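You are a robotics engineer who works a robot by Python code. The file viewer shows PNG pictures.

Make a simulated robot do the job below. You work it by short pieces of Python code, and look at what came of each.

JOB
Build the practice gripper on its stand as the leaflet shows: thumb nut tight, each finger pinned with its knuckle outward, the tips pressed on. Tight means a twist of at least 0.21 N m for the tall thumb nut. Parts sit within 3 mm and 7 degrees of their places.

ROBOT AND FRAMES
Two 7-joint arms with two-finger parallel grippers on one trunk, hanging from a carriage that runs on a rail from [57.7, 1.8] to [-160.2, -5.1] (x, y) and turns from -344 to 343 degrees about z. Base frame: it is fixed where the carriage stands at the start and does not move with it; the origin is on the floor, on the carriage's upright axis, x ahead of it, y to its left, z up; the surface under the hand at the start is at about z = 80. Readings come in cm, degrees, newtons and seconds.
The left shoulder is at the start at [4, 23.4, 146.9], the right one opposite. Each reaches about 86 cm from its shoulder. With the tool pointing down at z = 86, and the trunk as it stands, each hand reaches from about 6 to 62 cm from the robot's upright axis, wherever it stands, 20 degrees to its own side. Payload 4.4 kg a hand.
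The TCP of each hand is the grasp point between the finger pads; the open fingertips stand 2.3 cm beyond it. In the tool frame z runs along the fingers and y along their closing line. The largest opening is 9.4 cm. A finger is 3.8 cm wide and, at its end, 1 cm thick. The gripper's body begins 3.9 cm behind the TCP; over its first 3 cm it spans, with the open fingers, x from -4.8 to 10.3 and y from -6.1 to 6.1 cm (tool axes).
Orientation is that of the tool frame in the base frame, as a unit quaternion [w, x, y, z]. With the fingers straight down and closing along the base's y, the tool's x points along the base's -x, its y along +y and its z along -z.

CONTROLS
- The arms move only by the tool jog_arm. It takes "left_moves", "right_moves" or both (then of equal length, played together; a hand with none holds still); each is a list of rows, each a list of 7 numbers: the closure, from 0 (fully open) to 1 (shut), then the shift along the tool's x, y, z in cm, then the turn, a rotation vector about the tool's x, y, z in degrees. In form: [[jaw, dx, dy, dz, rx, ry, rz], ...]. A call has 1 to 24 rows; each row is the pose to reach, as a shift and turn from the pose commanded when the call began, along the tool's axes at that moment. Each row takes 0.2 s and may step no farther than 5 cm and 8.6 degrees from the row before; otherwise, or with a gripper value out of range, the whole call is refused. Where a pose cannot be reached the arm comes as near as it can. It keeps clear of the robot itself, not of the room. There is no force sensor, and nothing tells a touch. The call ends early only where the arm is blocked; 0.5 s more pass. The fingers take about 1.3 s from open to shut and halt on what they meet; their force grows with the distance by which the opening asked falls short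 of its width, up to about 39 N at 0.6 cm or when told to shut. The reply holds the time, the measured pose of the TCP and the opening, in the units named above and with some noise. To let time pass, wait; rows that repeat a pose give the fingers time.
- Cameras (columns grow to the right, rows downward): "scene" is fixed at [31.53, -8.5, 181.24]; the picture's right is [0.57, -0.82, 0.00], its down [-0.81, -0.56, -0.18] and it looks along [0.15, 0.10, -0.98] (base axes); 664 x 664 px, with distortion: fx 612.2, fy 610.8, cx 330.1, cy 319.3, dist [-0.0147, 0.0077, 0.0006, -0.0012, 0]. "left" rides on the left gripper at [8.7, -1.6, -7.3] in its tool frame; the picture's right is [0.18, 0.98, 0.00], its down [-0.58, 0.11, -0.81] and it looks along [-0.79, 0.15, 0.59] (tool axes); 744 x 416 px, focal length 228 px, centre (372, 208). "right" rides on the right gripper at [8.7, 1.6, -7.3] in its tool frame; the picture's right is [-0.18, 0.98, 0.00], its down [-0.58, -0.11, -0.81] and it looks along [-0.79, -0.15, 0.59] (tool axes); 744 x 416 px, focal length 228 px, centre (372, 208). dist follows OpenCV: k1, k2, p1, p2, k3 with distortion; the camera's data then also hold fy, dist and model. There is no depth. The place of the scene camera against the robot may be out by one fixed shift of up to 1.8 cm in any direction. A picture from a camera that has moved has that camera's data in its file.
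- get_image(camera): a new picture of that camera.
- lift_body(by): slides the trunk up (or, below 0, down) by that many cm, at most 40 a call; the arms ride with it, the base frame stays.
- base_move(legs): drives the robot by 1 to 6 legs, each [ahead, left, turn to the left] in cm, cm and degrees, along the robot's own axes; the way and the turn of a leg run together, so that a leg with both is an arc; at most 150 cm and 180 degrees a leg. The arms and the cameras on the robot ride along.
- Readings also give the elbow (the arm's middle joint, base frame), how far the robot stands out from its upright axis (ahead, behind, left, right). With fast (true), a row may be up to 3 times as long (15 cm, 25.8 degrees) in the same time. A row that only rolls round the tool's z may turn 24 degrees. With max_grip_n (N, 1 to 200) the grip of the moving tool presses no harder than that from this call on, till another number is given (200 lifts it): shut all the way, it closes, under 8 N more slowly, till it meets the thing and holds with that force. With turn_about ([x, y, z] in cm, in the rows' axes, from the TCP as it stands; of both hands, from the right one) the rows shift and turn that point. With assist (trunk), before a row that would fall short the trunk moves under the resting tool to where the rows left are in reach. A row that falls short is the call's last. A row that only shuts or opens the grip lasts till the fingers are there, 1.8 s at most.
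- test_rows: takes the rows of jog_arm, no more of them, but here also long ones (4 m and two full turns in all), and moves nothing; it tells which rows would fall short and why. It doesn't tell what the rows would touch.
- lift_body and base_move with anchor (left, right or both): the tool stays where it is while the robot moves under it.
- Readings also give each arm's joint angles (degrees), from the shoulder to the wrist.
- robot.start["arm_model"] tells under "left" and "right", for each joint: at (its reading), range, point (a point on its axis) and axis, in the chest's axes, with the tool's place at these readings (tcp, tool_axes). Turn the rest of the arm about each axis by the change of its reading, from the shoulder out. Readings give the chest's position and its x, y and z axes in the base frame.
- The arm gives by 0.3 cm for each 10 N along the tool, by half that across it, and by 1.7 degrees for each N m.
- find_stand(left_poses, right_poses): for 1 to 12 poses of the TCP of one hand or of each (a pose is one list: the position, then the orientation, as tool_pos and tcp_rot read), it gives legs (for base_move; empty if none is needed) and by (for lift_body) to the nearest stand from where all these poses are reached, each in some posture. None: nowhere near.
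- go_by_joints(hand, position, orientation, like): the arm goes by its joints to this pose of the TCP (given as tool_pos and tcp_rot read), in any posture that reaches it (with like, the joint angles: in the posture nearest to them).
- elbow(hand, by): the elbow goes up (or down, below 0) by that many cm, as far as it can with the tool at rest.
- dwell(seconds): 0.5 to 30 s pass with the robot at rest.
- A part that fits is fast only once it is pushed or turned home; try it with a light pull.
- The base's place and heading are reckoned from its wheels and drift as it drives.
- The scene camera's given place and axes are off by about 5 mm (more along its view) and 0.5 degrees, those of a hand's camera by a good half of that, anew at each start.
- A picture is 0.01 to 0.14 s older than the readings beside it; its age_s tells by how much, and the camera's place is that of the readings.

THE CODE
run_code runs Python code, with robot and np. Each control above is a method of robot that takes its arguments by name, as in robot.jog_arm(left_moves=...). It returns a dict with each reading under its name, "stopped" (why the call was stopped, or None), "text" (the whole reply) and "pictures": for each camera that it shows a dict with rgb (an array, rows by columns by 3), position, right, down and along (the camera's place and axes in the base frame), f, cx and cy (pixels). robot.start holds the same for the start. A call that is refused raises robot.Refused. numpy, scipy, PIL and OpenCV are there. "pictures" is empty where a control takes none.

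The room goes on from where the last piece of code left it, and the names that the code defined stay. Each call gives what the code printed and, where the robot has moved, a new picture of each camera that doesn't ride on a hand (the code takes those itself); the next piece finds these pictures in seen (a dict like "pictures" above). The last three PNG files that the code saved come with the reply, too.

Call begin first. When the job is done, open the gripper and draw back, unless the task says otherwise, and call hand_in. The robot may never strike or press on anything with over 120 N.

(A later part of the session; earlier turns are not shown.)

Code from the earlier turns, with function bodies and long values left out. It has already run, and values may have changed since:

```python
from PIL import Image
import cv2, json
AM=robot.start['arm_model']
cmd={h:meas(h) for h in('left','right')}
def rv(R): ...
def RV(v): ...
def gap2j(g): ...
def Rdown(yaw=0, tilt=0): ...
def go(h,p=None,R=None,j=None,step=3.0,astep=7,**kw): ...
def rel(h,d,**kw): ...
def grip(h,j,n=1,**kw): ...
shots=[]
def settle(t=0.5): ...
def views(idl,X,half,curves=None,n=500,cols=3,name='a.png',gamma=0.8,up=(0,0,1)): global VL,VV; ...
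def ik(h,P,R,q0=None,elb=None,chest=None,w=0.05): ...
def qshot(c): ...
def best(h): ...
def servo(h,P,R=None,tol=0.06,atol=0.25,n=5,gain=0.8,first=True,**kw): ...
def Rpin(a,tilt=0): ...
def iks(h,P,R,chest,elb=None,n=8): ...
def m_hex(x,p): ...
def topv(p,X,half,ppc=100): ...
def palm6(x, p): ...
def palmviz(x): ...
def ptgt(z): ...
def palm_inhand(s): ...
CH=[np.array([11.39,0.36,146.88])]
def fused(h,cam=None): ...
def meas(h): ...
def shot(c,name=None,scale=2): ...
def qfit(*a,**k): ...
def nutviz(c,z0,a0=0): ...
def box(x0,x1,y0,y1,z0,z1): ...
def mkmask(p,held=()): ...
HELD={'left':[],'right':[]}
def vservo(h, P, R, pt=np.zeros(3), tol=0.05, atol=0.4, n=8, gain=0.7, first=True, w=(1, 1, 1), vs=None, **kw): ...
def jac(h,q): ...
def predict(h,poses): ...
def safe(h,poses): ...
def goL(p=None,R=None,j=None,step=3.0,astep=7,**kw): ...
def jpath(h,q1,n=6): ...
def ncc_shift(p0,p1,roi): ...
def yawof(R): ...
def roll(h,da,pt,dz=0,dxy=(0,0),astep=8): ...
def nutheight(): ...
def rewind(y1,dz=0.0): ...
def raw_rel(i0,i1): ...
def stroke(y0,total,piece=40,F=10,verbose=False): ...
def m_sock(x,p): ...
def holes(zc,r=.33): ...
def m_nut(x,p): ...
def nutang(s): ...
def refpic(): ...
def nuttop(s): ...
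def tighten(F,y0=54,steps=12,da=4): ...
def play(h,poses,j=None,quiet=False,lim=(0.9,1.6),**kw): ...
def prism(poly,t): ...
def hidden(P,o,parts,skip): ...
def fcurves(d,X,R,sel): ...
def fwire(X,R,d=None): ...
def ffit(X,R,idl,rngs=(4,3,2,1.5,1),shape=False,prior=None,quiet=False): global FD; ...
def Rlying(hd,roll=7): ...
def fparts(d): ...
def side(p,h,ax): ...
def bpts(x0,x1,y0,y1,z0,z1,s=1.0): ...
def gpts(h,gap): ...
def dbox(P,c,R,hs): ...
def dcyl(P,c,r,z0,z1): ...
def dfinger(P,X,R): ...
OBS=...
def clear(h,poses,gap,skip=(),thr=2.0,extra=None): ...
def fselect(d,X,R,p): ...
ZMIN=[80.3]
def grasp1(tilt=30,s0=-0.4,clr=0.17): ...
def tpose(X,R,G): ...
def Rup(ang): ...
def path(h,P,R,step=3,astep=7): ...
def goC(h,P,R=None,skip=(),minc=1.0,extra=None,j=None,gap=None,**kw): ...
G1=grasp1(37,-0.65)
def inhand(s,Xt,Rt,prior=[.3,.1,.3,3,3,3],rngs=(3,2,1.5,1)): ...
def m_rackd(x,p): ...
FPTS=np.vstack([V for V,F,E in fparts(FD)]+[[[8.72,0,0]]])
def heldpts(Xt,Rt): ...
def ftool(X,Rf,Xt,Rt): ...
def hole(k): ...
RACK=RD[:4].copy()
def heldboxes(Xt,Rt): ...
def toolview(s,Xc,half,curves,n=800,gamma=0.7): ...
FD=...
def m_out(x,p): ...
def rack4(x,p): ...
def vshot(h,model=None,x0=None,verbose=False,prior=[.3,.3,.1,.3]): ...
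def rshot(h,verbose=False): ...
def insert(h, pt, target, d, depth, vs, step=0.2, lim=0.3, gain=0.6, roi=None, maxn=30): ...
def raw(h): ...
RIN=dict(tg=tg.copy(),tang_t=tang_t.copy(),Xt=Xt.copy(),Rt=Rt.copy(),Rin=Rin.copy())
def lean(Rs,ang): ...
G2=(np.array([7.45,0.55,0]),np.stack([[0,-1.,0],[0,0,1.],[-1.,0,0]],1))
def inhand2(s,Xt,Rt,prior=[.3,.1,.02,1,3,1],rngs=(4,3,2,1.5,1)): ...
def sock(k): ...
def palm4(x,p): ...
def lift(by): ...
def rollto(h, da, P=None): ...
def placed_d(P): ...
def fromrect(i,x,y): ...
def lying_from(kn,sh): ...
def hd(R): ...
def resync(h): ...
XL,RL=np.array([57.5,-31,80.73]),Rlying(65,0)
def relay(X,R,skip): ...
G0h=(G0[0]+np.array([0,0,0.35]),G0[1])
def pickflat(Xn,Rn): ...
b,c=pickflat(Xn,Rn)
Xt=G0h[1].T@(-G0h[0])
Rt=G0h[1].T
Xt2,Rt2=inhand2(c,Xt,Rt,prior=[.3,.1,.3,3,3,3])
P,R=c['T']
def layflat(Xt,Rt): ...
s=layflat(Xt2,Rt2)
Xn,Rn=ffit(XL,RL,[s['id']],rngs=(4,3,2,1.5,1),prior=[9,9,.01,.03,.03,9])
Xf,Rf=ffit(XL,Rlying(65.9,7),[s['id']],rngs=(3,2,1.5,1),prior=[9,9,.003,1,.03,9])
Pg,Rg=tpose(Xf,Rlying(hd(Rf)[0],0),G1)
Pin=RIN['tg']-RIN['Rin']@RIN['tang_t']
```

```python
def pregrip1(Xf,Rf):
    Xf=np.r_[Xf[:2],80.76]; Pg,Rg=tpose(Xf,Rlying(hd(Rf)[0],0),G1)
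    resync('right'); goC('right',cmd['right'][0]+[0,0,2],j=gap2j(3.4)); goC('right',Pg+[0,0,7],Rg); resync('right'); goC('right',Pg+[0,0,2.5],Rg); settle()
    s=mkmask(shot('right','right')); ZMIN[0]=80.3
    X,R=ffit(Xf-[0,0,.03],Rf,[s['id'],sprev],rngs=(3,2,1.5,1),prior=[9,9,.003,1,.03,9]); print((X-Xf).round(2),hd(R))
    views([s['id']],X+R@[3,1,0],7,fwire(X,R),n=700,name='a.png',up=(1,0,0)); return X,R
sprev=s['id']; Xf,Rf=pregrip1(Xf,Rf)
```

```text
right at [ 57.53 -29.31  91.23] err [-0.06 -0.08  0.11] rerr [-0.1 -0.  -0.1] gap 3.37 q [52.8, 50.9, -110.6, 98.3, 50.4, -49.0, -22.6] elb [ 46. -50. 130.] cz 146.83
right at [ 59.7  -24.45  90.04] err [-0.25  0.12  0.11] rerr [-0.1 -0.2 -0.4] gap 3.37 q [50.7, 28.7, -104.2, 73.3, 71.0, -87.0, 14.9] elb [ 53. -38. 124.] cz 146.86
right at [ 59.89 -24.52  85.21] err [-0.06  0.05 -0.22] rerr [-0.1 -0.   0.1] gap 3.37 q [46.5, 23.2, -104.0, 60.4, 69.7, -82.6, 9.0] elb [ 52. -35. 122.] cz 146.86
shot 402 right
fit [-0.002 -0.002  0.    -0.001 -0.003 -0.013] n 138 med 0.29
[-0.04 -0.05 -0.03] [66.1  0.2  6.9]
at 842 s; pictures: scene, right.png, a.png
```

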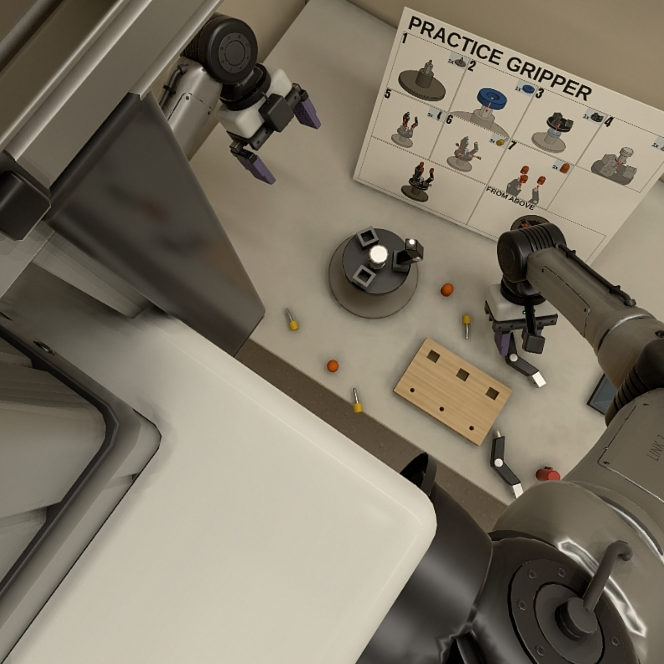

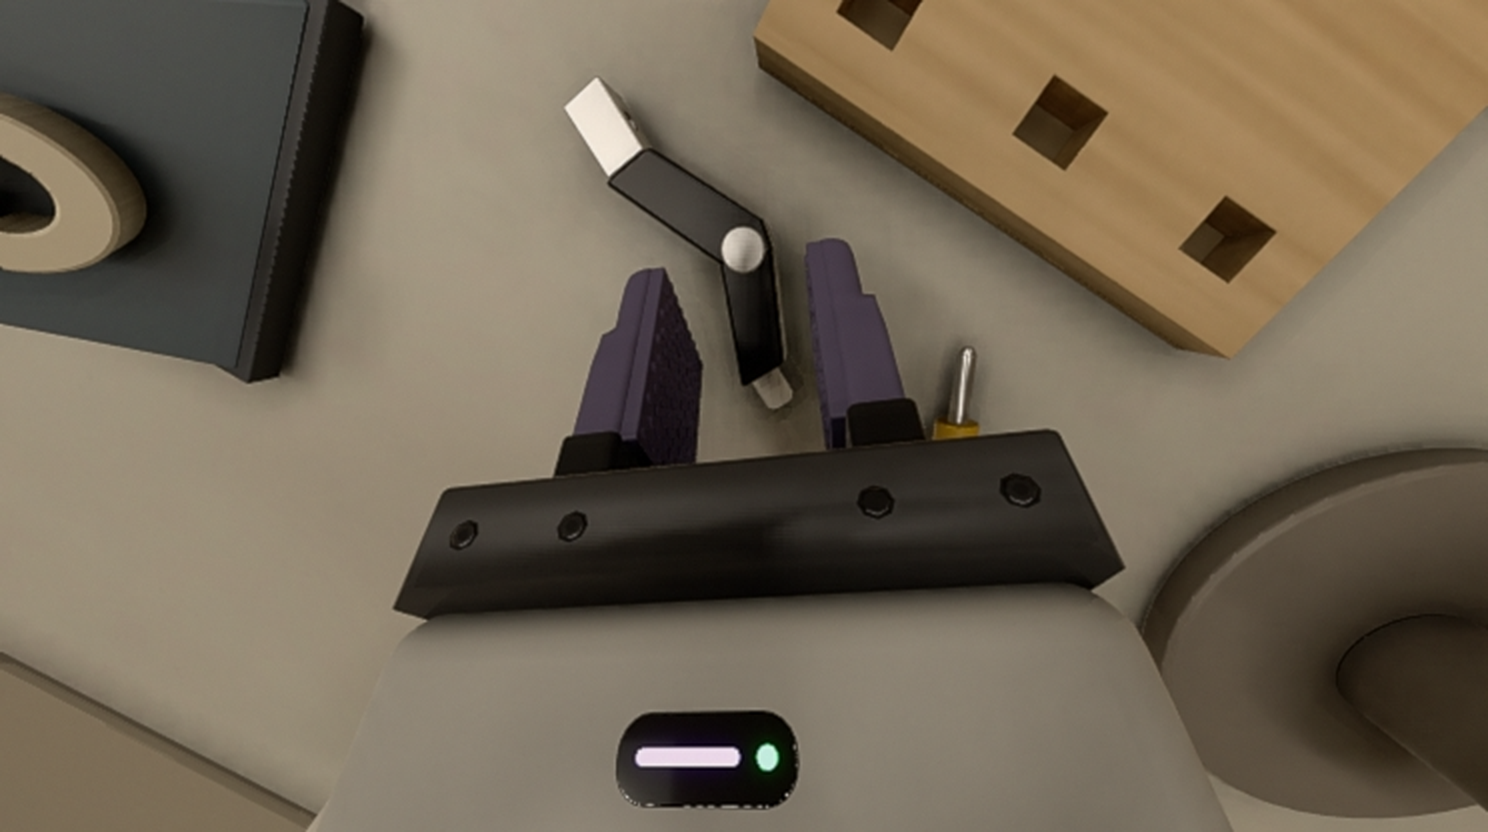

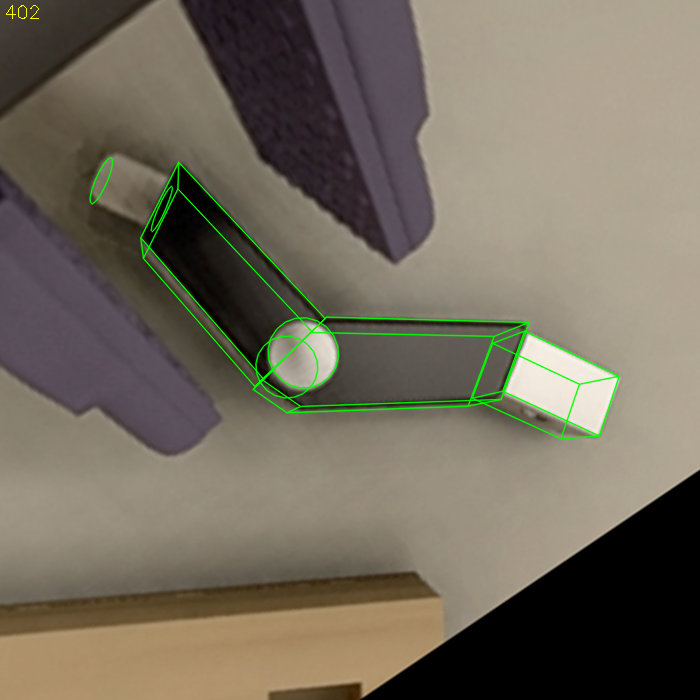

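```python
def grip1(Xf,Rf):
    Xf=np.r_[Xf[:2],80.76]; Pg,Rg=tpose(Xf,Rlying(hd(Rf)[0],0),G1)
    servo('right',Pg+[0,0,0.8],Rg,tol=0.08,step=1.0,n=2); go('right',cmd['right'][0]-[0,0,0.75],step=0.4,quiet=True); servo('right',Pg+[0,0,.03],Rg,tol=0.08,n=2,first=False)
    grip('right',1.0,max_grip_n=8); settle(); grip('right',1.0,n=2,max_grip_n=200); settle(); b=mkmask(qshot('right')); ZMIN[0]=80.3
    X,R=ffit(Xf,Rlying(hd(Rf)[0],0),[b['id']],rngs=(4,3,2,1.5,1),prior=[9,9,.003,.03,.03,9]); P,Rr=b['T']
    Xt,Rt=Rr.T@(X-P),Rr.T@R; print('vs finger 1',(Xt-RIN['Xt']).round(2),rv(Rt@RIN['Rt'].T).round(1))
    rel('right',[0,0,1.5],step=0.5,quiet=True); rel('right',[0,0,7],step=2); settle(); c=mkmask(shot('right','right'))
    return Xt,Rt,b,c
Xt,Rt,b,c=grip1(Xf,Rf)
Pin=RIN['tg']-RIN['Rin']@RIN['tang_t']
ZMIN[0]=0; Xa,Ra=inhand2(c,Xt,Rt,prior=[.3,.1,.3,3,3,3])
r1=mkmask(shots[321]); Xb,Rb=inhand2(r1,RIN['Xt'],RIN['Rt'],prior=[.3,.1,.3,3,3,3])
print('tang now',(Xa+Ra@[FD[0],0,0]).round(2),'f1',(Xb+Rb@[FD[0],0,0]).round(2),'f1 model',(RIN['Xt']+RIN['Rt']@[FD[0],0,0]).round(2),RIN['tang_t'].round(2))
A=[cv2.resize(x['rgb'][20:250,270:470],None,fx=4,fy=4,interpolation=cv2.INTER_CUBIC) for x in(c,r1)]
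Image.fromarray(np.hstack(A)).save('a.png')
```

```text
right servo 2 at [ 59.86 -24.66  83.74] res [ 0.06  0.04 -0.01] [ 0.4 -0.3 -0.1] gap 3.37 q [45.6, 20.8, -105.3, 55.2, 70.8, -80.7, 6.9] elb [ 52. -33. 121.]
right servo 2 at [ 59.78 -24.64  82.98] res [ 0.14  0.02 -0.02] [ 0.1  0.1 -0.2] gap 3.37 q [44.8, 20.1, -105.1, 53.4, 70.4, -79.5, 6.1] elb [ 51. -33. 121.]
right at [ 59.81 -24.6   82.99] err [-0.03 -0.02 -0.02] rerr [ 0.  -0.   0.5] gap 1.56 q [44.8, 20.1, -104.9, 53.3, 70.6, -79.5, 5.9] elb [ 51. -33. 121.] cz 146.89
right at [ 59.81 -24.6   82.99] err [-0.03 -0.02 -0.02] rerr [0.1 0.  0.5] gap 1.52 q [44.8, 20.1, -104.9, 53.3, 70.6, -79.5, 5.8] elb [ 51. -33. 121.] cz 146.89
fit [-0.001  0.     0.     0.003 -0.    -0.033] n 62 med 0.22
vs finger 1 [-0.14 -0.   -0.01] [-0.  -0.   0.4]
right at [ 59.93 -24.69  91.47] err [ 0.09 -0.1  -0.04] rerr [0.  0.  0.5] gap 1.52 q [52.1, 30.1, -104.4, 76.1, 71.6, -87.9, 15.2] elb [ 53. -39. 126.] cz 146.81
shot 404 right
in-hand change [-0.   -0.   -0.02 -0.21 -0.48  0.1 ] med 0.21
in-hand change [ 0.07 -0.   -0.01 -0.64  0.19 -0.26] med 0.19
tang now [ 5.11 -4.04  6.62] f1 [ 5.32 -4.05  6.61] f1 model [ 5.25 -4.06  6.62] [ 5.25 -4.06  6.62]
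at 856 s; pictures: scene, right.png, a.png
```

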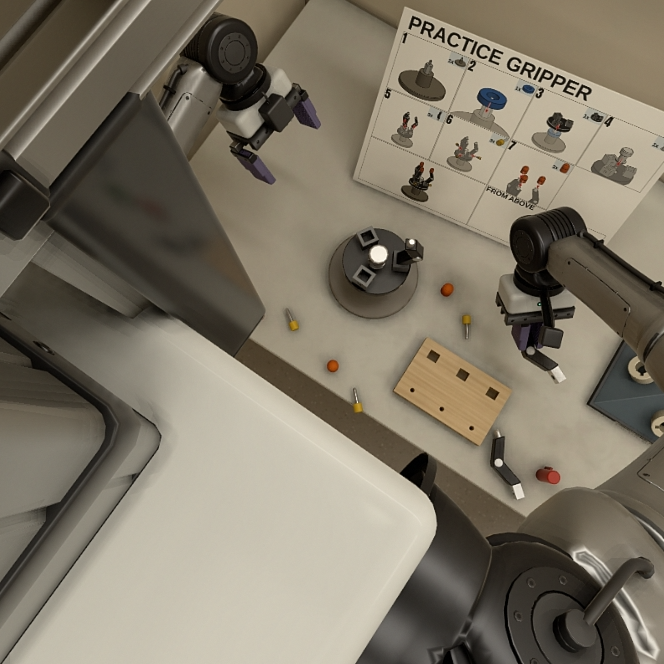

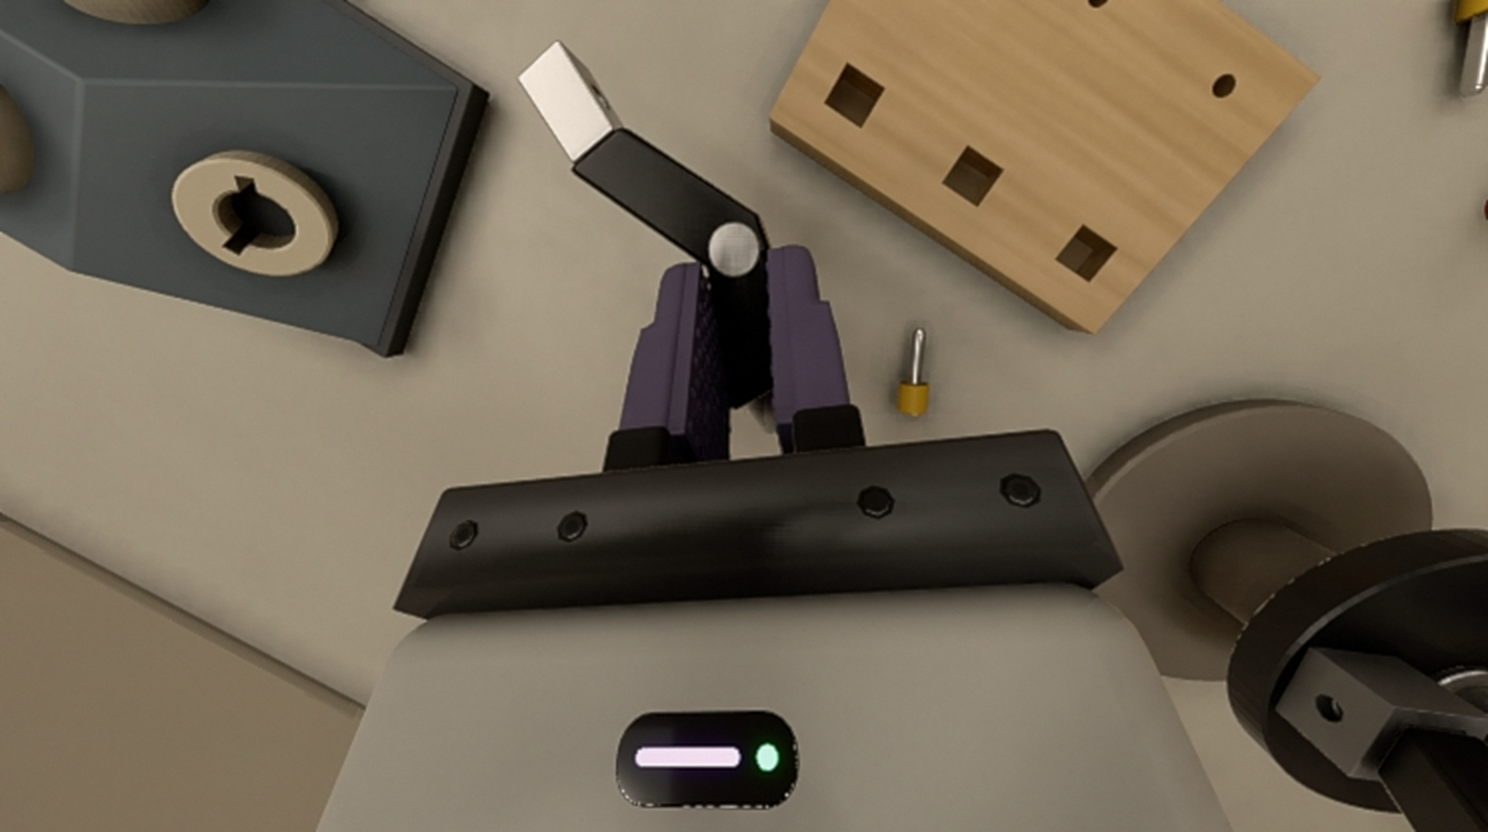

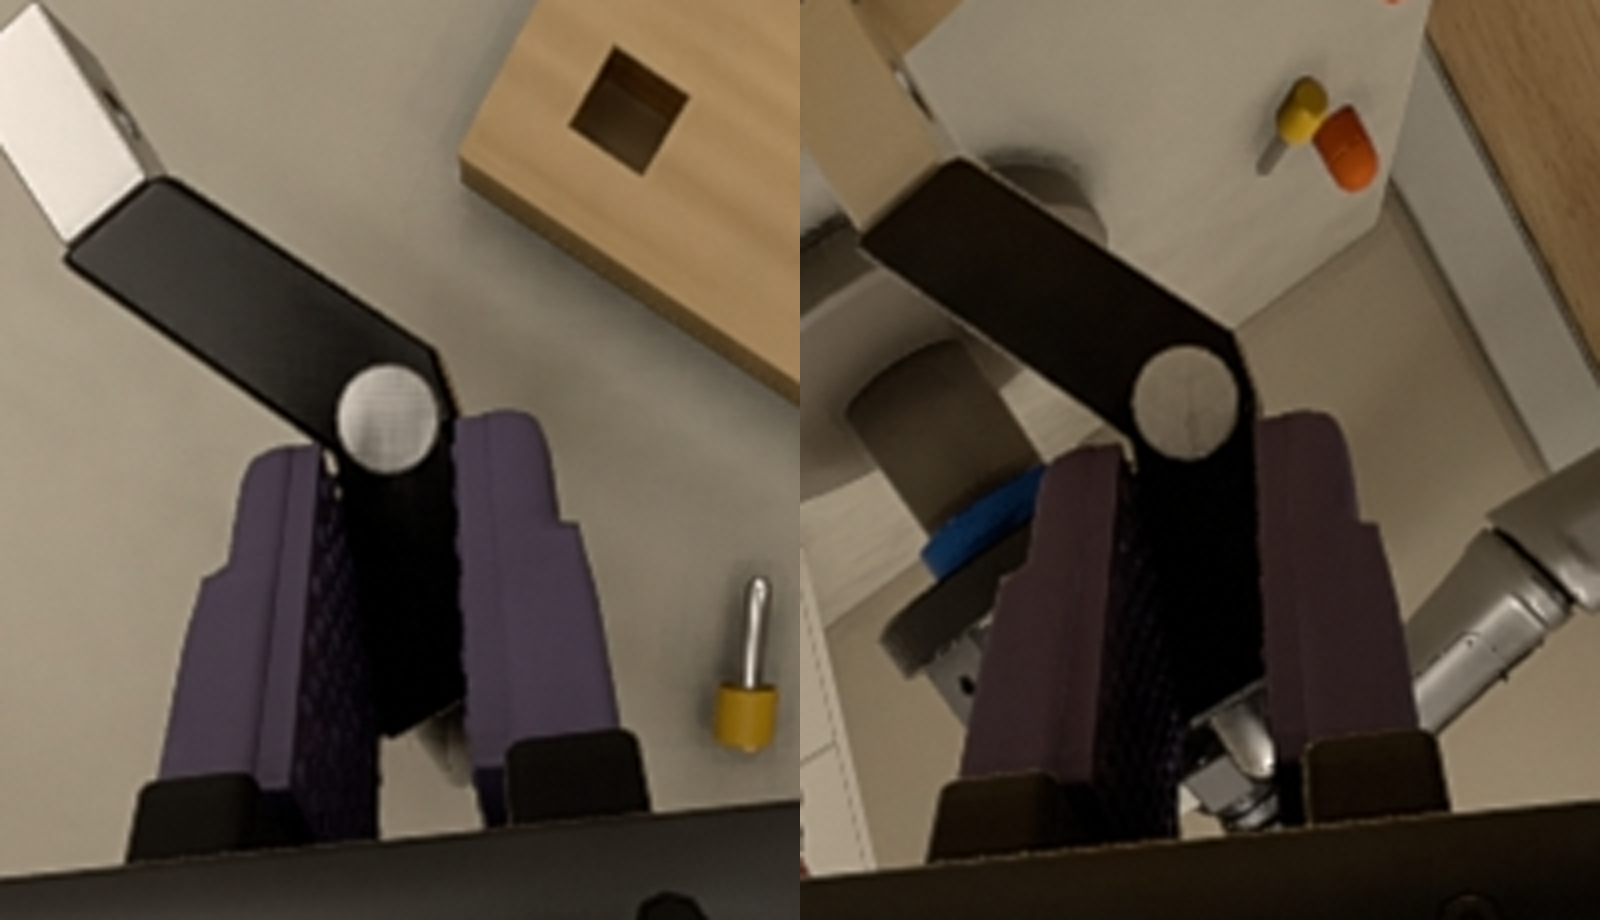

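```python
def overrack(Xt,Rt,tang_t):
    Rin=Rup(180+RACK[3])@Rt.T; hp=heldpts(Xt,Rt); Pin=RIN['tg']-Rin@tang_t
    resync('right'); goC('right',[57,-24,96],extra=hp); goC('right',Pin+[0,-1.5,4],Rin,extra=hp); resync('right'); goC('right',Pin+[0,0,1.2],Rin,extra=hp)
    HELD['right']=heldboxes(Xt,Rt)
    s=vservo('right',RIN['tg']+[0,0,0.15],Rin,tang_t,vs=raw,step=0.6)
    return s,Rin
tang_t=np.array([5.08,-4.045,6.62]); Xt=Xt+tang_t-(Xt+Rt@[FD[0],0,0])
s,Rin=overrack(Xt,Rt,tang_t)
near=[(i,round(float(np.linalg.norm(x['T0'][0]+x['T0'][1]@RIN['tang_t']-RIN['tg'])),2),(x['T0'][0]+x['T0'][1]@RIN['tang_t']-RIN['tg']).round(2)) for i,x in enumerate(shots[:394]) if x.get('cam')=='right' and 'T0' in x and np.linalg.norm(x['T0'][0]+x['T0'][1]@RIN['tang_t']-RIN['tg'])<2]
for n_ in near: print(n_)
```

```text
right at [ 56.89 -23.8   95.8 ] err [-0.11  0.2  -0.2 ] rerr [-0. -0.  0.] gap 1.52 q [53.9, 35.0, -103.8, 90.2, 71.5, -92.3, 23.2] elb [ 52. -42. 127.] cz 146.81
right at [ 50.16 -19.54  95.19] err [ 0.06 -0.04  0.09] rerr [-0.  -0.3 -0.4] gap 1.52 q [26.4, 53.9, -80.2, 94.9, 120.9, -44.8, -80.9] elb [ 38. -51. 125.] cz 146.76
clearance {('held', 'rack'): 1.5}
right at [ 49.99 -18.04  92.2 ] err [-0.1  -0.04 -0.1 ] rerr [0.  0.5 0.2] gap 1.52 q [25.7, 49.2, -81.2, 88.9, 121.6, -45.2, -83.5] elb [ 38. -49. 123.] cz 146.86
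right vservo 8 shot 415 res [ 0.18  0.05 -0.06] [ 0.1 -0.4 -0.2] corr [0. 0. 0. 0.] q [24.9, 48.2, -80.6, 87.1, 121.4, -45.5, -84.3] elb [ 38. -49. 122.]
(316, 0.8, array([-0.07, -0.52,  0.6 ]))
(317, 0.8, array([-0.07, -0.52,  0.6 ]))
(318, 0.64, array([ 0.12, -0.38,  0.5 ]))
(319, 0.7, array([-0.07, -0.52,  0.47]))
(320, 0.72, array([-0.04, -0.46,  0.55]))
(321, 0.59, array([-0.08, -0.23,  0.53]))
(322, 0.59, array([-0.08, -0.23,  0.53]))
(323, 0.59, array([-0.08, -0.23,  0.53]))
(324, 0.57, array([-0.07, -0.32,  0.46]))
(325, 0.46, array([ 0.03, -0.41,  0.22]))
(326, 0.3, array([ 0.07, -0.28,  0.07]))
(327, 0.3, array([ 0.05, -0.27, -0.12]))
(328, 0.35, array([ 0.07, -0.3 , -0.15]))
(329, 0.42, array([-0.14, -0.31,  0.24]))
(330, 0.21, array([ 0.07, -0.19,  0.02]))
(331, 0.21, array([ 0.07, -0.19,  0.02]))
(332, 0.23, array([ 0.03, -0.19, -0.14]))
(333, 0.25, array([-0.02, -0.18, -0.17]))
(334, 0.1, array([ 0. , -0.1,  0. ]))
(335, 0.37, array([-0.1 , -0.23,  0.27]))
(336, 0.28, array([-0.06, -0.07,  0.26]))
(337, 0.23, array([ 0.03, -0.03,  0.23]))
(338, 0.23, array([ 0.03, -0.03,  0.23]))
(339, 0.08, array([0.06, 0.01, 0.05]))
(340, 0.18, array([-0.04, -0.08, -0.16]))
(341, 0.3, array([ 0.02,  0.  , -0.29]))
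(342, 0.52, array([ 0.01, -0.02, -0.52]))
(343, 0.52, array([ 0.02, -0.02, -0.52]))
(344, 0.74, array([ 0.01, -0.  , -0.74]))
(345, 0.74, array([ 0.01, -0.  , -0.74]))
(346, 0.85, array([-0.  ,  0.11, -0.85]))
(347, 1.15, array([ 0.06,  0.  , -1.15]))
(348, 1.36, array([ 0.06, -0.02, -1.36]))
(349, 1.59, array([ 0.05, -0.05, -1.59]))
(350, 1.67, array([ 0.02,  0.05, -1.67]))
(351, 1.71, array([-0.02, -0.03, -1.71]))
(352, 1.74, array([-0.07,  0.04, -1.73]))
at 870 s; pictures: scene
```

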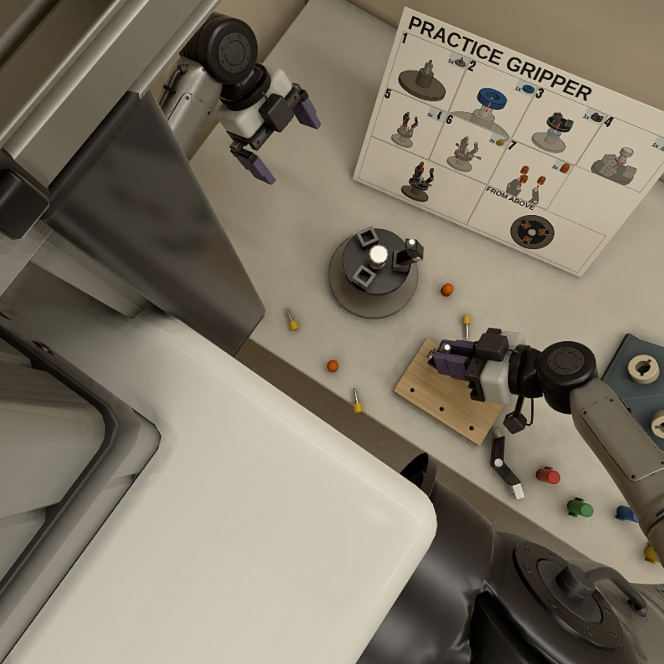

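```python
s=vservo('right',RIN['tg']+[0,0,0.1],Rin,tang_t,vs=raw,first=False,tol=0.07,gain=0.55,n=6)
def cmp(a,b,y0=0,y1=110,x0=230,x1=340,k=7):
    A=[cv2.resize((255*(x['rgb'][y0:y1,x0:x1]/255.)**0.7).astype(np.uint8),None,fx=k,fy=k,interpolation=cv2.INTER_CUBIC) for x in(a,b)]
    Image.fromarray(np.hstack(A)).save('a.png')
cmp(s,shots[339])
print([( (x['T0'][0]+x['T0'][1]@tang_t-RIN['tg']).round(2)) for x in shots[407:] if 'T0' in x])
```

```text
right vservo 3 shot 419 res [-0.04  0.01 -0.05] [0.  0.2 0.1] corr [0. 0. 0. 0.] q [24.6, 48.2, -80.2, 87.1, 121.4, -45.1, -84.8] elb [ 38. -49. 123.]
[array([-0.16, -0.03,  0.09]), array([-0.01,  0.  ,  0.06]), array([0.02, 0.07, 0.12]), array([0.03, 0.04, 0.06]), array([0.04, 0.13, 0.16]), array([0.03, 0.  , 0.17]), array([ 0.07, -0.11,  0.18]), array([-0.08,  0.03,  0.08]), array([-0.18, -0.05,  0.21]), array([-0.18, -0.05,  0.2 ]), array([-0.11,  0.04,  0.12]), array([0.13, 0.04, 0.17]), array([ 0.04, -0.01,  0.15])]
at 873 s; pictures: scene, a.png
```

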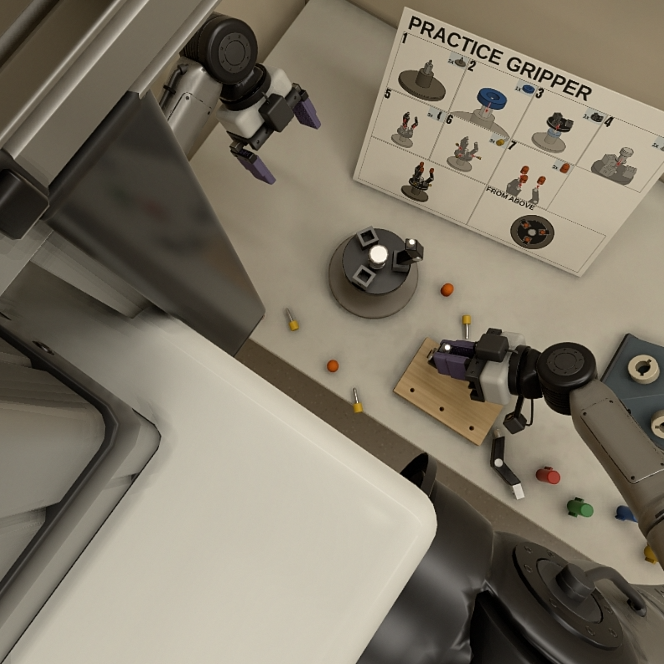

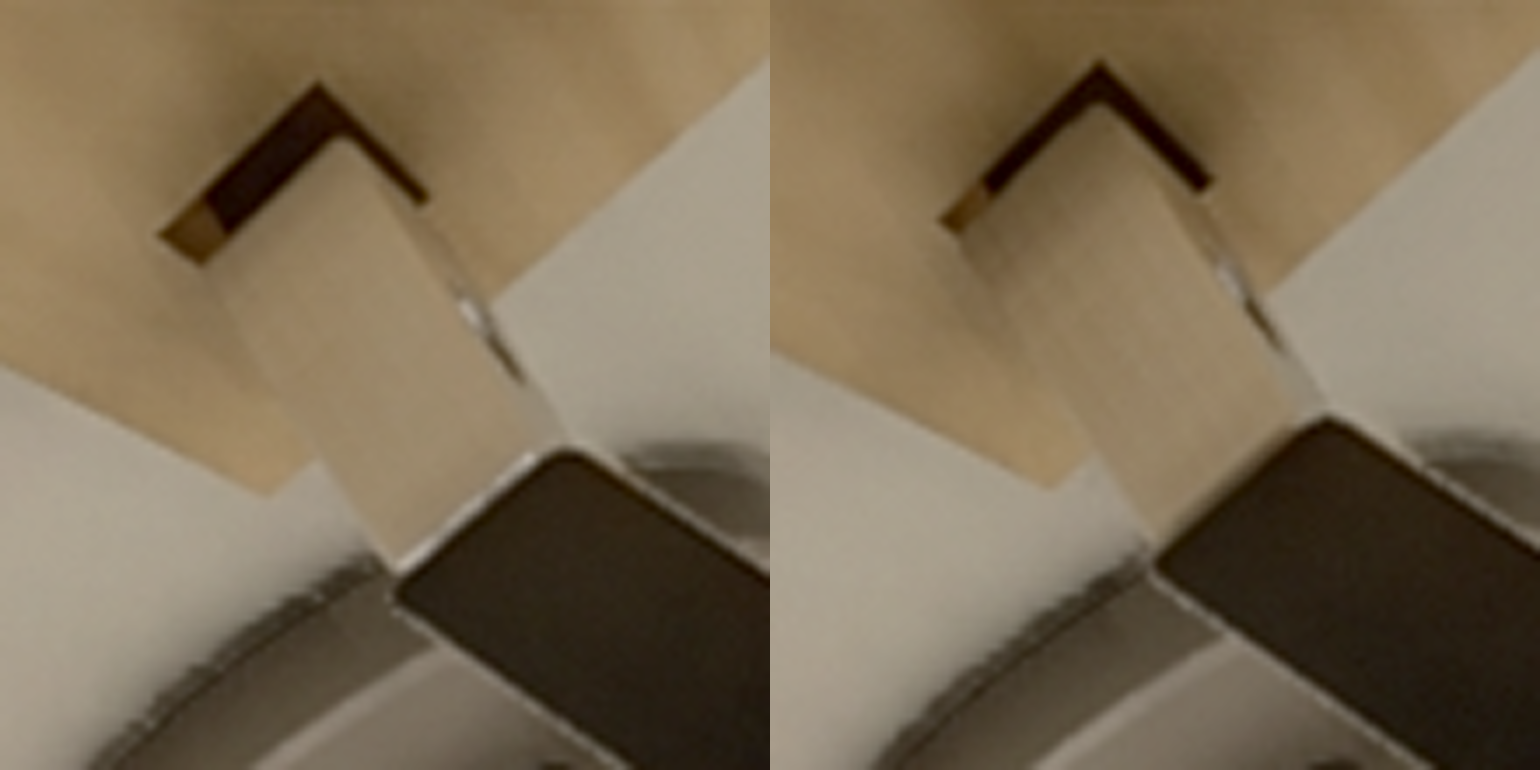

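```python
ok,pics=insert('right',tang_t,RIN['tg']+[-0.02,0.01,0],[0,0,-1],1.95,raw,step=0.2,lim=0.27,gain=0.5)
cmp(pics[-1],shots[351])
```

```text
421 depth 0.01 side [-0.08 -0.13  0.  ] lag 0.04 corr [0. 0. 0. 0.] 
422 depth 0.25 side [0.07 0.03 0.  ] lag -0.0 corr [0. 0. 0. 0.] 
423 depth 0.5 side [0.03 0.03 0.  ] lag -0.06 corr [0. 0. 0. 0.] 
424 depth 0.73 side [-0.02 -0.    0.  ] lag -0.08 corr [0. 0. 0. 0.] 
425 depth 0.88 side [0.08 0.07 0.  ] lag -0.04 corr [0. 0. 0. 0.] 
426 depth 1.05 side [-0.03 -0.03  0.  ] lag -0.01 corr [0. 0. 0. 0.] 
427 depth 1.3 side [-0.02  0.04  0.  ] lag -0.05 corr [0. 0. 0. 0.] 
428 depth 1.51 side [ 0.02 -0.02  0.  ] lag -0.06 corr [0. 0. 0. 0.] 
429 depth 1.72 side [0.02 0.05 0.  ] lag -0.08 corr [0. 0. 0. 0.] 
430 depth 1.74 side [0.   0.03 0.  ] lag 0.1 corr [0. 0. 0. 0.] 
431 depth 1.76 side [-0.01  0.09  0.  ] lag 0.28 corr [0. 0. 0. 0.] 
contact
at 885 s; pictures: scene, a.png
```

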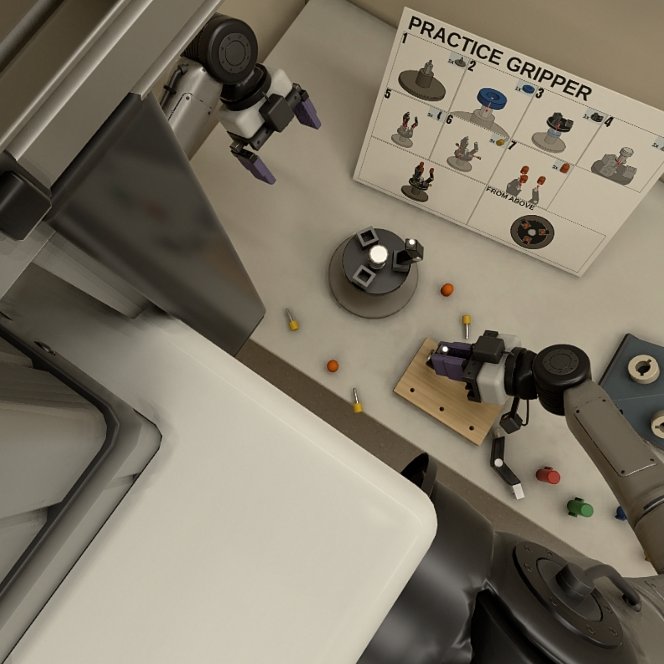

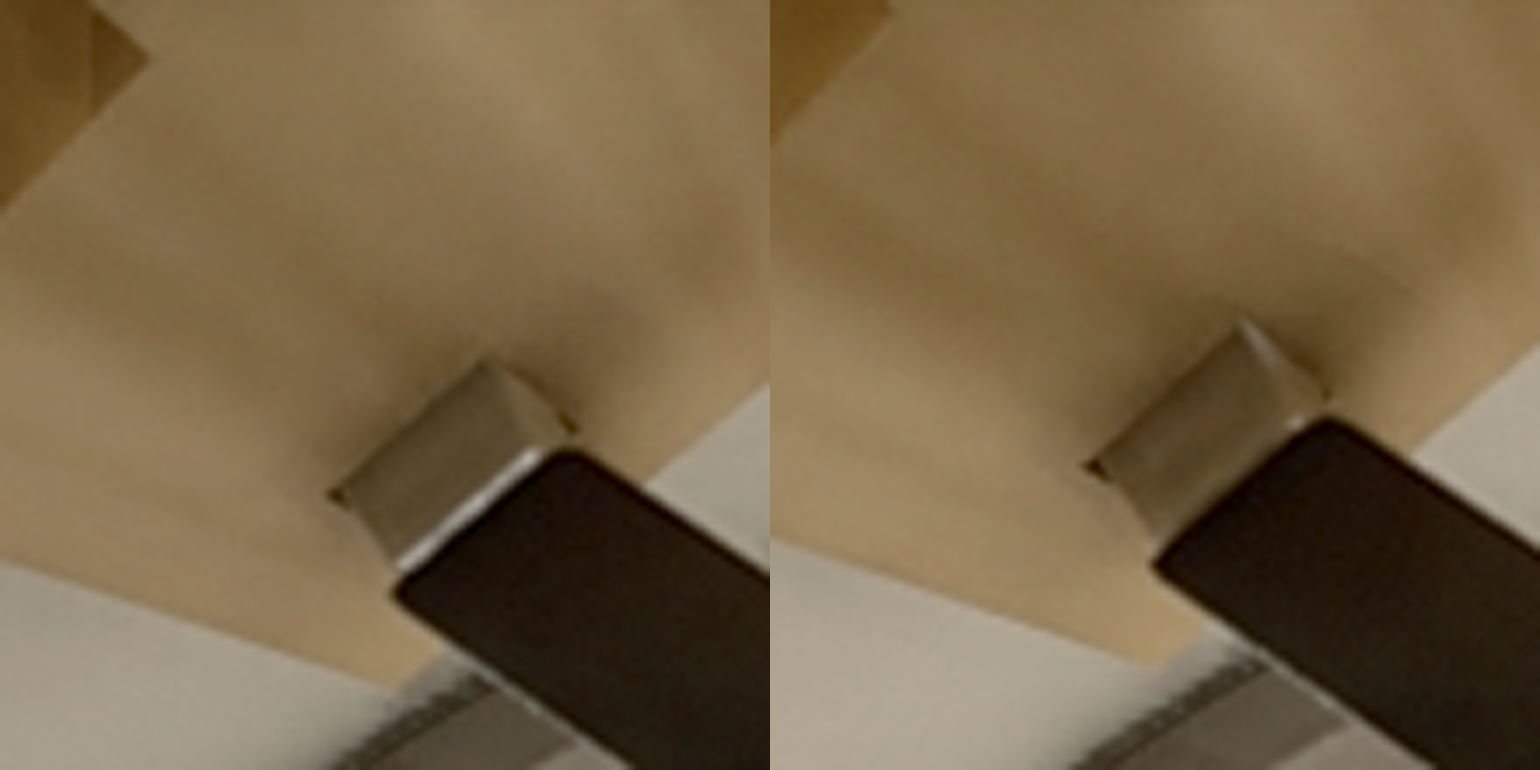

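```python
def release_rack(Xt,Rt):
    rel('right',[0,0,0.3],quiet=True); settle(); P,R=best('right'); Xs,Rs=P+R@Xt,R@Rt
    grip('right',gap2j(3.4),n=4,max_grip_n=10); settle(); HELD['right']=[]
    resync('right'); go('right',cmd['right'][0]-6*cmd['right'][1][:,2],step=1.0); settle(); s=mkmask(shot('right','right')); ZMIN[0]=82
    ang=180+RACK[3]; Rs=Rup(ang)@RV([0,0,5.3]); Xs=np.array([50.3,-15.8,82.72])
    Xs,Rs=ffit(Xs,Rs,[s['id']],rngs=(4,3,2,1.5,1),prior=[.3,.05,.05,3,3,3]); print(Xs.round(2),lean(Rs,ang))
    views([s['id']],Xs+Rs@[3,1,0],7,fwire(Xs,Rs),n=700); return Xs,Rs,s
for i in range(352,394):
    x=shots[i]
    if x.get('cam')=='right' and 'T' in x and (i<372): print(i,x['T'][0].round(1),x['T'][1][:,2].round(2),round(yawof(x['T'][1])),x['gap'],x['q'])
Xs,Rs,sA=release_rack(Xt,Rt)
```

```text
352 [ 50.2 -17.9  89.5] [-0.28  0.8  -0.54] 62 1.51 [20.1, 52.4, -70.2, 97.5, 113.4, -48.9, -73.9]
353 [ 51.7 -22.8  92.7] [-0.27  0.8  -0.54] 63 3.44 [20.6, 58.6, -66.5, 99.3, 117.7, -53.6, -76.2]
354 [ 50.3 -19.5  97.4] [ 0.01  0.26 -0.97] 88 3.44 [30.2, 58.8, -76.7, 129.4, 46.6, -64.9, -17.5]
355 [ 49.8 -15.9  96.5] [ 0. -0. -1.] 45 3.44 [25.4, 44.9, -72.3, 128.0, 36.8, -91.1, 30.4]
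356 [ 49.7 -16.   96.2] [ 0. -0. -1.] 2 3.44 [15.8, 42.0, -61.0, 127.9, 33.4, -95.7, 66.4]
357 [ 48.5 -16.2  95. ] [ 0.1   0.02 -1.  ] -178 3.44 [49.4, 46.7, -106.2, 129.5, 32.0, -76.0, -87.1]
358 [ 49.  -16.1  90.1] [ 0.09  0.03 -1.  ] -178 3.44 [46.1, 44.1, -107.1, 120.8, 29.7, -69.9, -88.5]
359 [ 49.1 -16.   90.1] [ 0.09  0.03 -1.  ] -178 1.63 [46.1, 44.0, -107.0, 120.8, 29.7, -70.0, -88.5]
360 [ 49.  -16.1  96.5] [ 0.09  0.03 -1.  ] -178 1.63 [50.7, 47.0, -105.0, 131.0, 34.4, -77.0, -87.5]
362 [ 58.3  -3.8 101.3] [-0.    0.01 -1.  ] -60 1.63 [36.5, 23.9, -76.6, 106.0, 41.2, -91.3, 135.8]
363 [ 58.6  -3.9 101.3] [-0.01  0.01 -1.  ] -60 1.63 [36.7, 23.9, -76.2, 105.5, 42.2, -91.2, 135.2]
364 [ 58.6  -3.9 101.3] [-0.01  0.01 -1.  ] -60 1.63 [36.7, 23.9, -76.2, 105.5, 42.2, -91.2, 135.2]
365 [ 58.5  -3.8 101.1] [-0.01  0.01 -1.  ] -60 1.63 [36.5, 23.8, -76.2, 105.3, 42.0, -91.1, 135.2]
366 [ 58.5  -3.9 101.3] [-0.01  0.01 -1.  ] -60 1.63 [36.6, 23.9, -76.1, 105.5, 42.1, -91.2, 135.1]
367 [ 58.5  -3.9 101.3] [-0.01  0.01 -1.  ] -60 1.63 [36.6, 23.9, -76.1, 105.5, 42.1, -91.2, 135.1]
368 [ 58.5  -3.9 101.3] [-0.01  0.01 -1.  ] -60 1.63 [36.6, 23.9, -76.1, 105.4, 42.0, -91.2, 135.1]
371 [ 58.5  -3.9 101.3] [-0.01  0.01 -1.  ] -60 1.63 [36.6, 23.9, -76.1, 105.4, 42.0, -91.2, 135.1]
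right at [ 50.07 -18.07  89.27] err [-0.04  0.05 -0.18] rerr [0.1 0.4 0.2] gap 3.44 q [24.1, 46.0, -80.6, 82.5, 123.2, -45.9, -88.1] elb [ 39. -47. 121.] cz 146.79
right at [ 51.65 -22.92  92.67] err [-0.07 -0.12  0.11] rerr [ 0.   0.  -0.1] gap 3.44 q [25.1, 52.4, -77.6, 85.5, 125.1, -50.9, -88.6] elb [ 38. -51. 125.] cz 146.79
shot 432 right
fit [ 0.003 -0.012  0.004  0.013 -0.02  -0.058] n 59 med 0.18
[ 50.3  -15.65  82.66] [3.  0.  5.2]
at 890 s; pictures: scene, right.png, a.png
```

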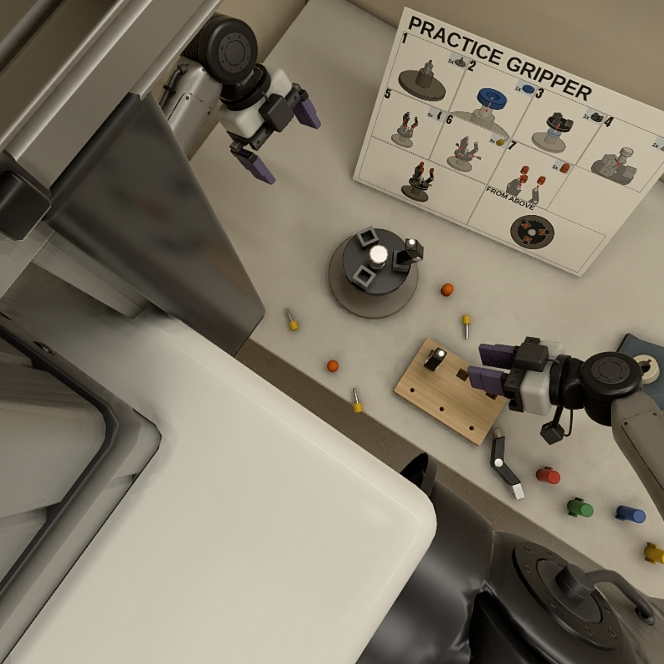

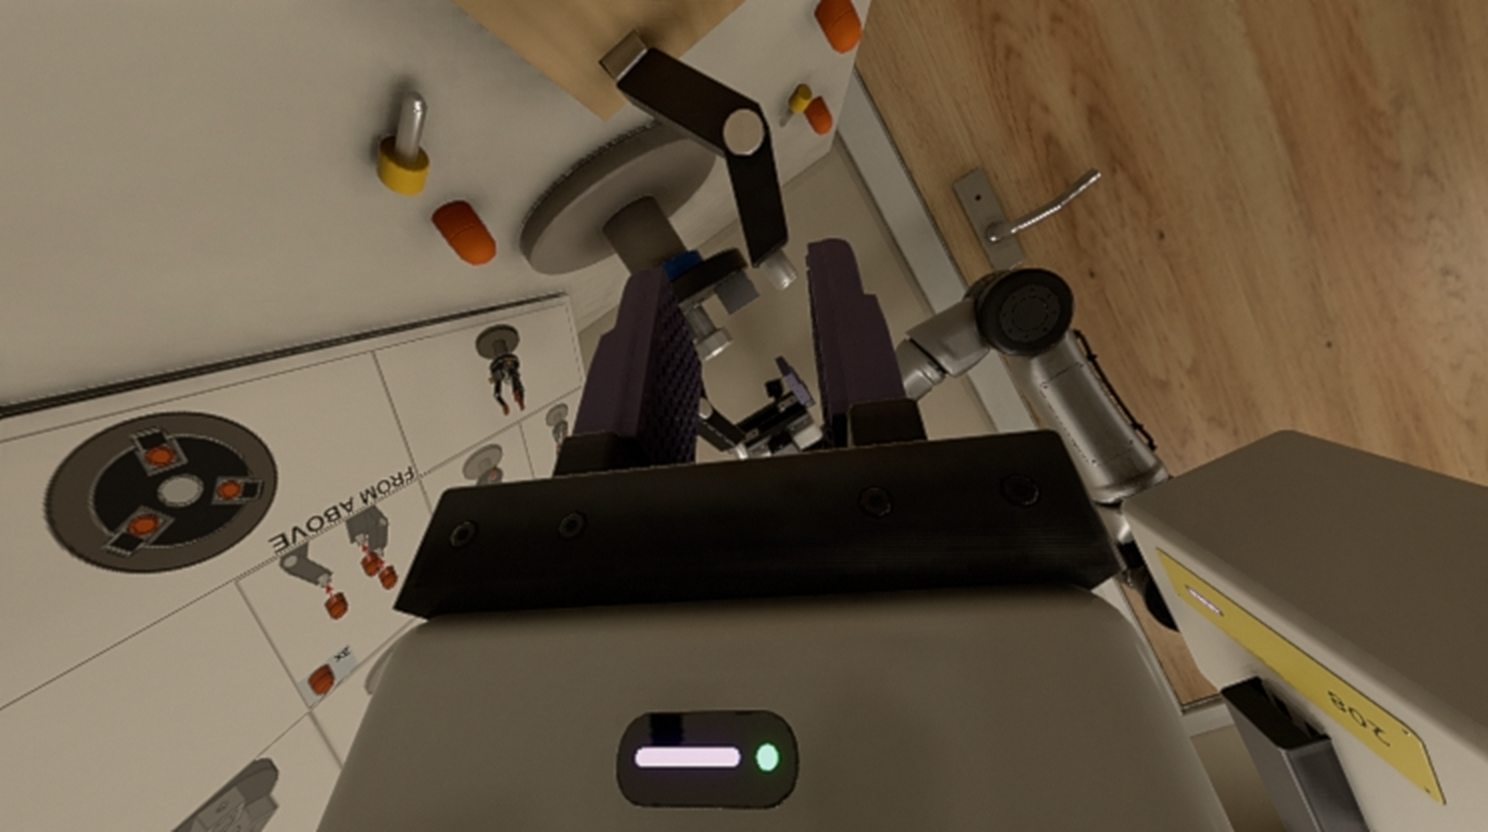

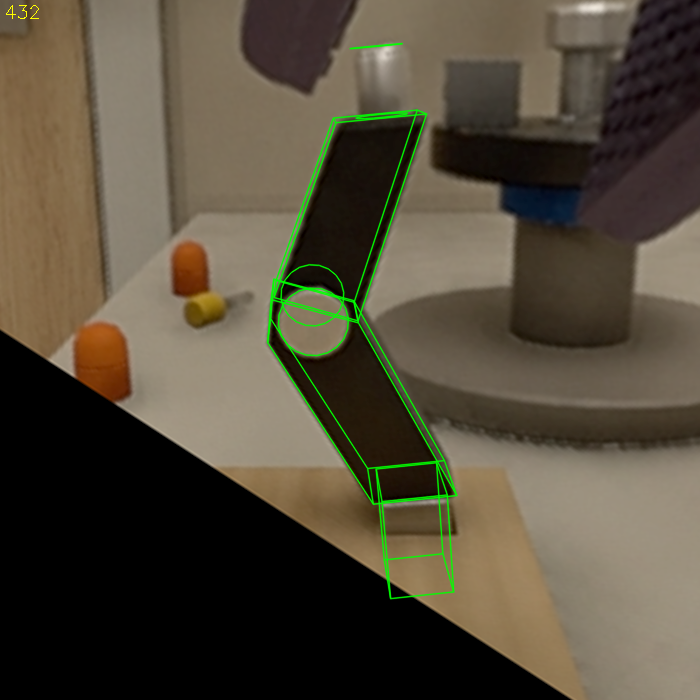

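```python
def topviews(Xs,Rs,sA):
    ex=Xs+FPTS@Rs.T; OBS['inrack']=lambda P:dfinger(P,Xs,Rs)-0.1
    ids=[sA['id']]; resync('right')
    goC('right',cmd['right'][0]+[0,0,3]); goC('right',[50.3,-19.5,97.6],Rdown(88,15)); settle(); ids.append(mkmask(qshot('right'))['id'])
    goC('right',[49.8,-16.2,96.5],Rdown(135,0)); settle(); ids.append(mkmask(qshot('right'))['id'])
    Pg,Rg=tpose(Xs,Rs,G2); resync('right'); goC('right',Pg-5*Rg[:,2],Rg); settle(); ids.append(mkmask(shot('right','right'))['id'])
    ZMIN[0]=82; X,R=ffit(Xs,Rs,ids,rngs=(4,3,2,1.5,1),prior=[.3,.3,.1,5,5,5]); print(X.round(2),lean(R,180+RACK[3]))
    views(ids,X+R@[4,1,0],6.5,fwire(X,R),n=450,cols=4); del OBS['inrack']; return X,R
Xs,Rs=topviews(Xs,Rs,sA)
```

```text
right at [ 51.71 -22.83  95.68] err [0.05 0.08 0.01] rerr [-0.1  0.   0. ] gap 3.44 q [27.7, 55.9, -79.3, 91.9, 124.6, -49.4, -84.6] elb [ 38. -52. 126.] cz 146.8
right at [ 50.03 -19.24  97.53] err [-0.27  0.26 -0.07] rerr [-0.  -0.2 -0.1] gap 3.44 q [36.0, 54.9, -91.3, 119.2, 41.7, -54.1, -14.5] elb [ 41. -52. 127.] cz 146.8
right at [ 49.84 -16.14  96.45] err [ 0.04  0.06 -0.05] rerr [-0.  -0.4 -0. ] gap 3.44 q [46.6, 42.9, -105.2, 117.8, 37.5, -70.7, -45.5] elb [ 47. -46. 126.] cz 146.87
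clearance {('fing', 'inrack'): 1.72}
right at [ 48.63 -15.75  94.94] err [-0.01  0.01 -0.07] rerr [-0.4  0.1  0.2] gap 3.44 q [54.3, 38.2, -120.7, 117.1, 29.3, -65.3, -81.6] elb [ 51. -44. 128.] cz 146.85
shot 435 right
fit [-0.003 -0.     0.    -0.038  0.008  0.074] n 233 med 0.37
[ 50.34 -15.91  82.69] [3.9 1.  5.5]
at 898 s; pictures: scene, right.png, a.png
```

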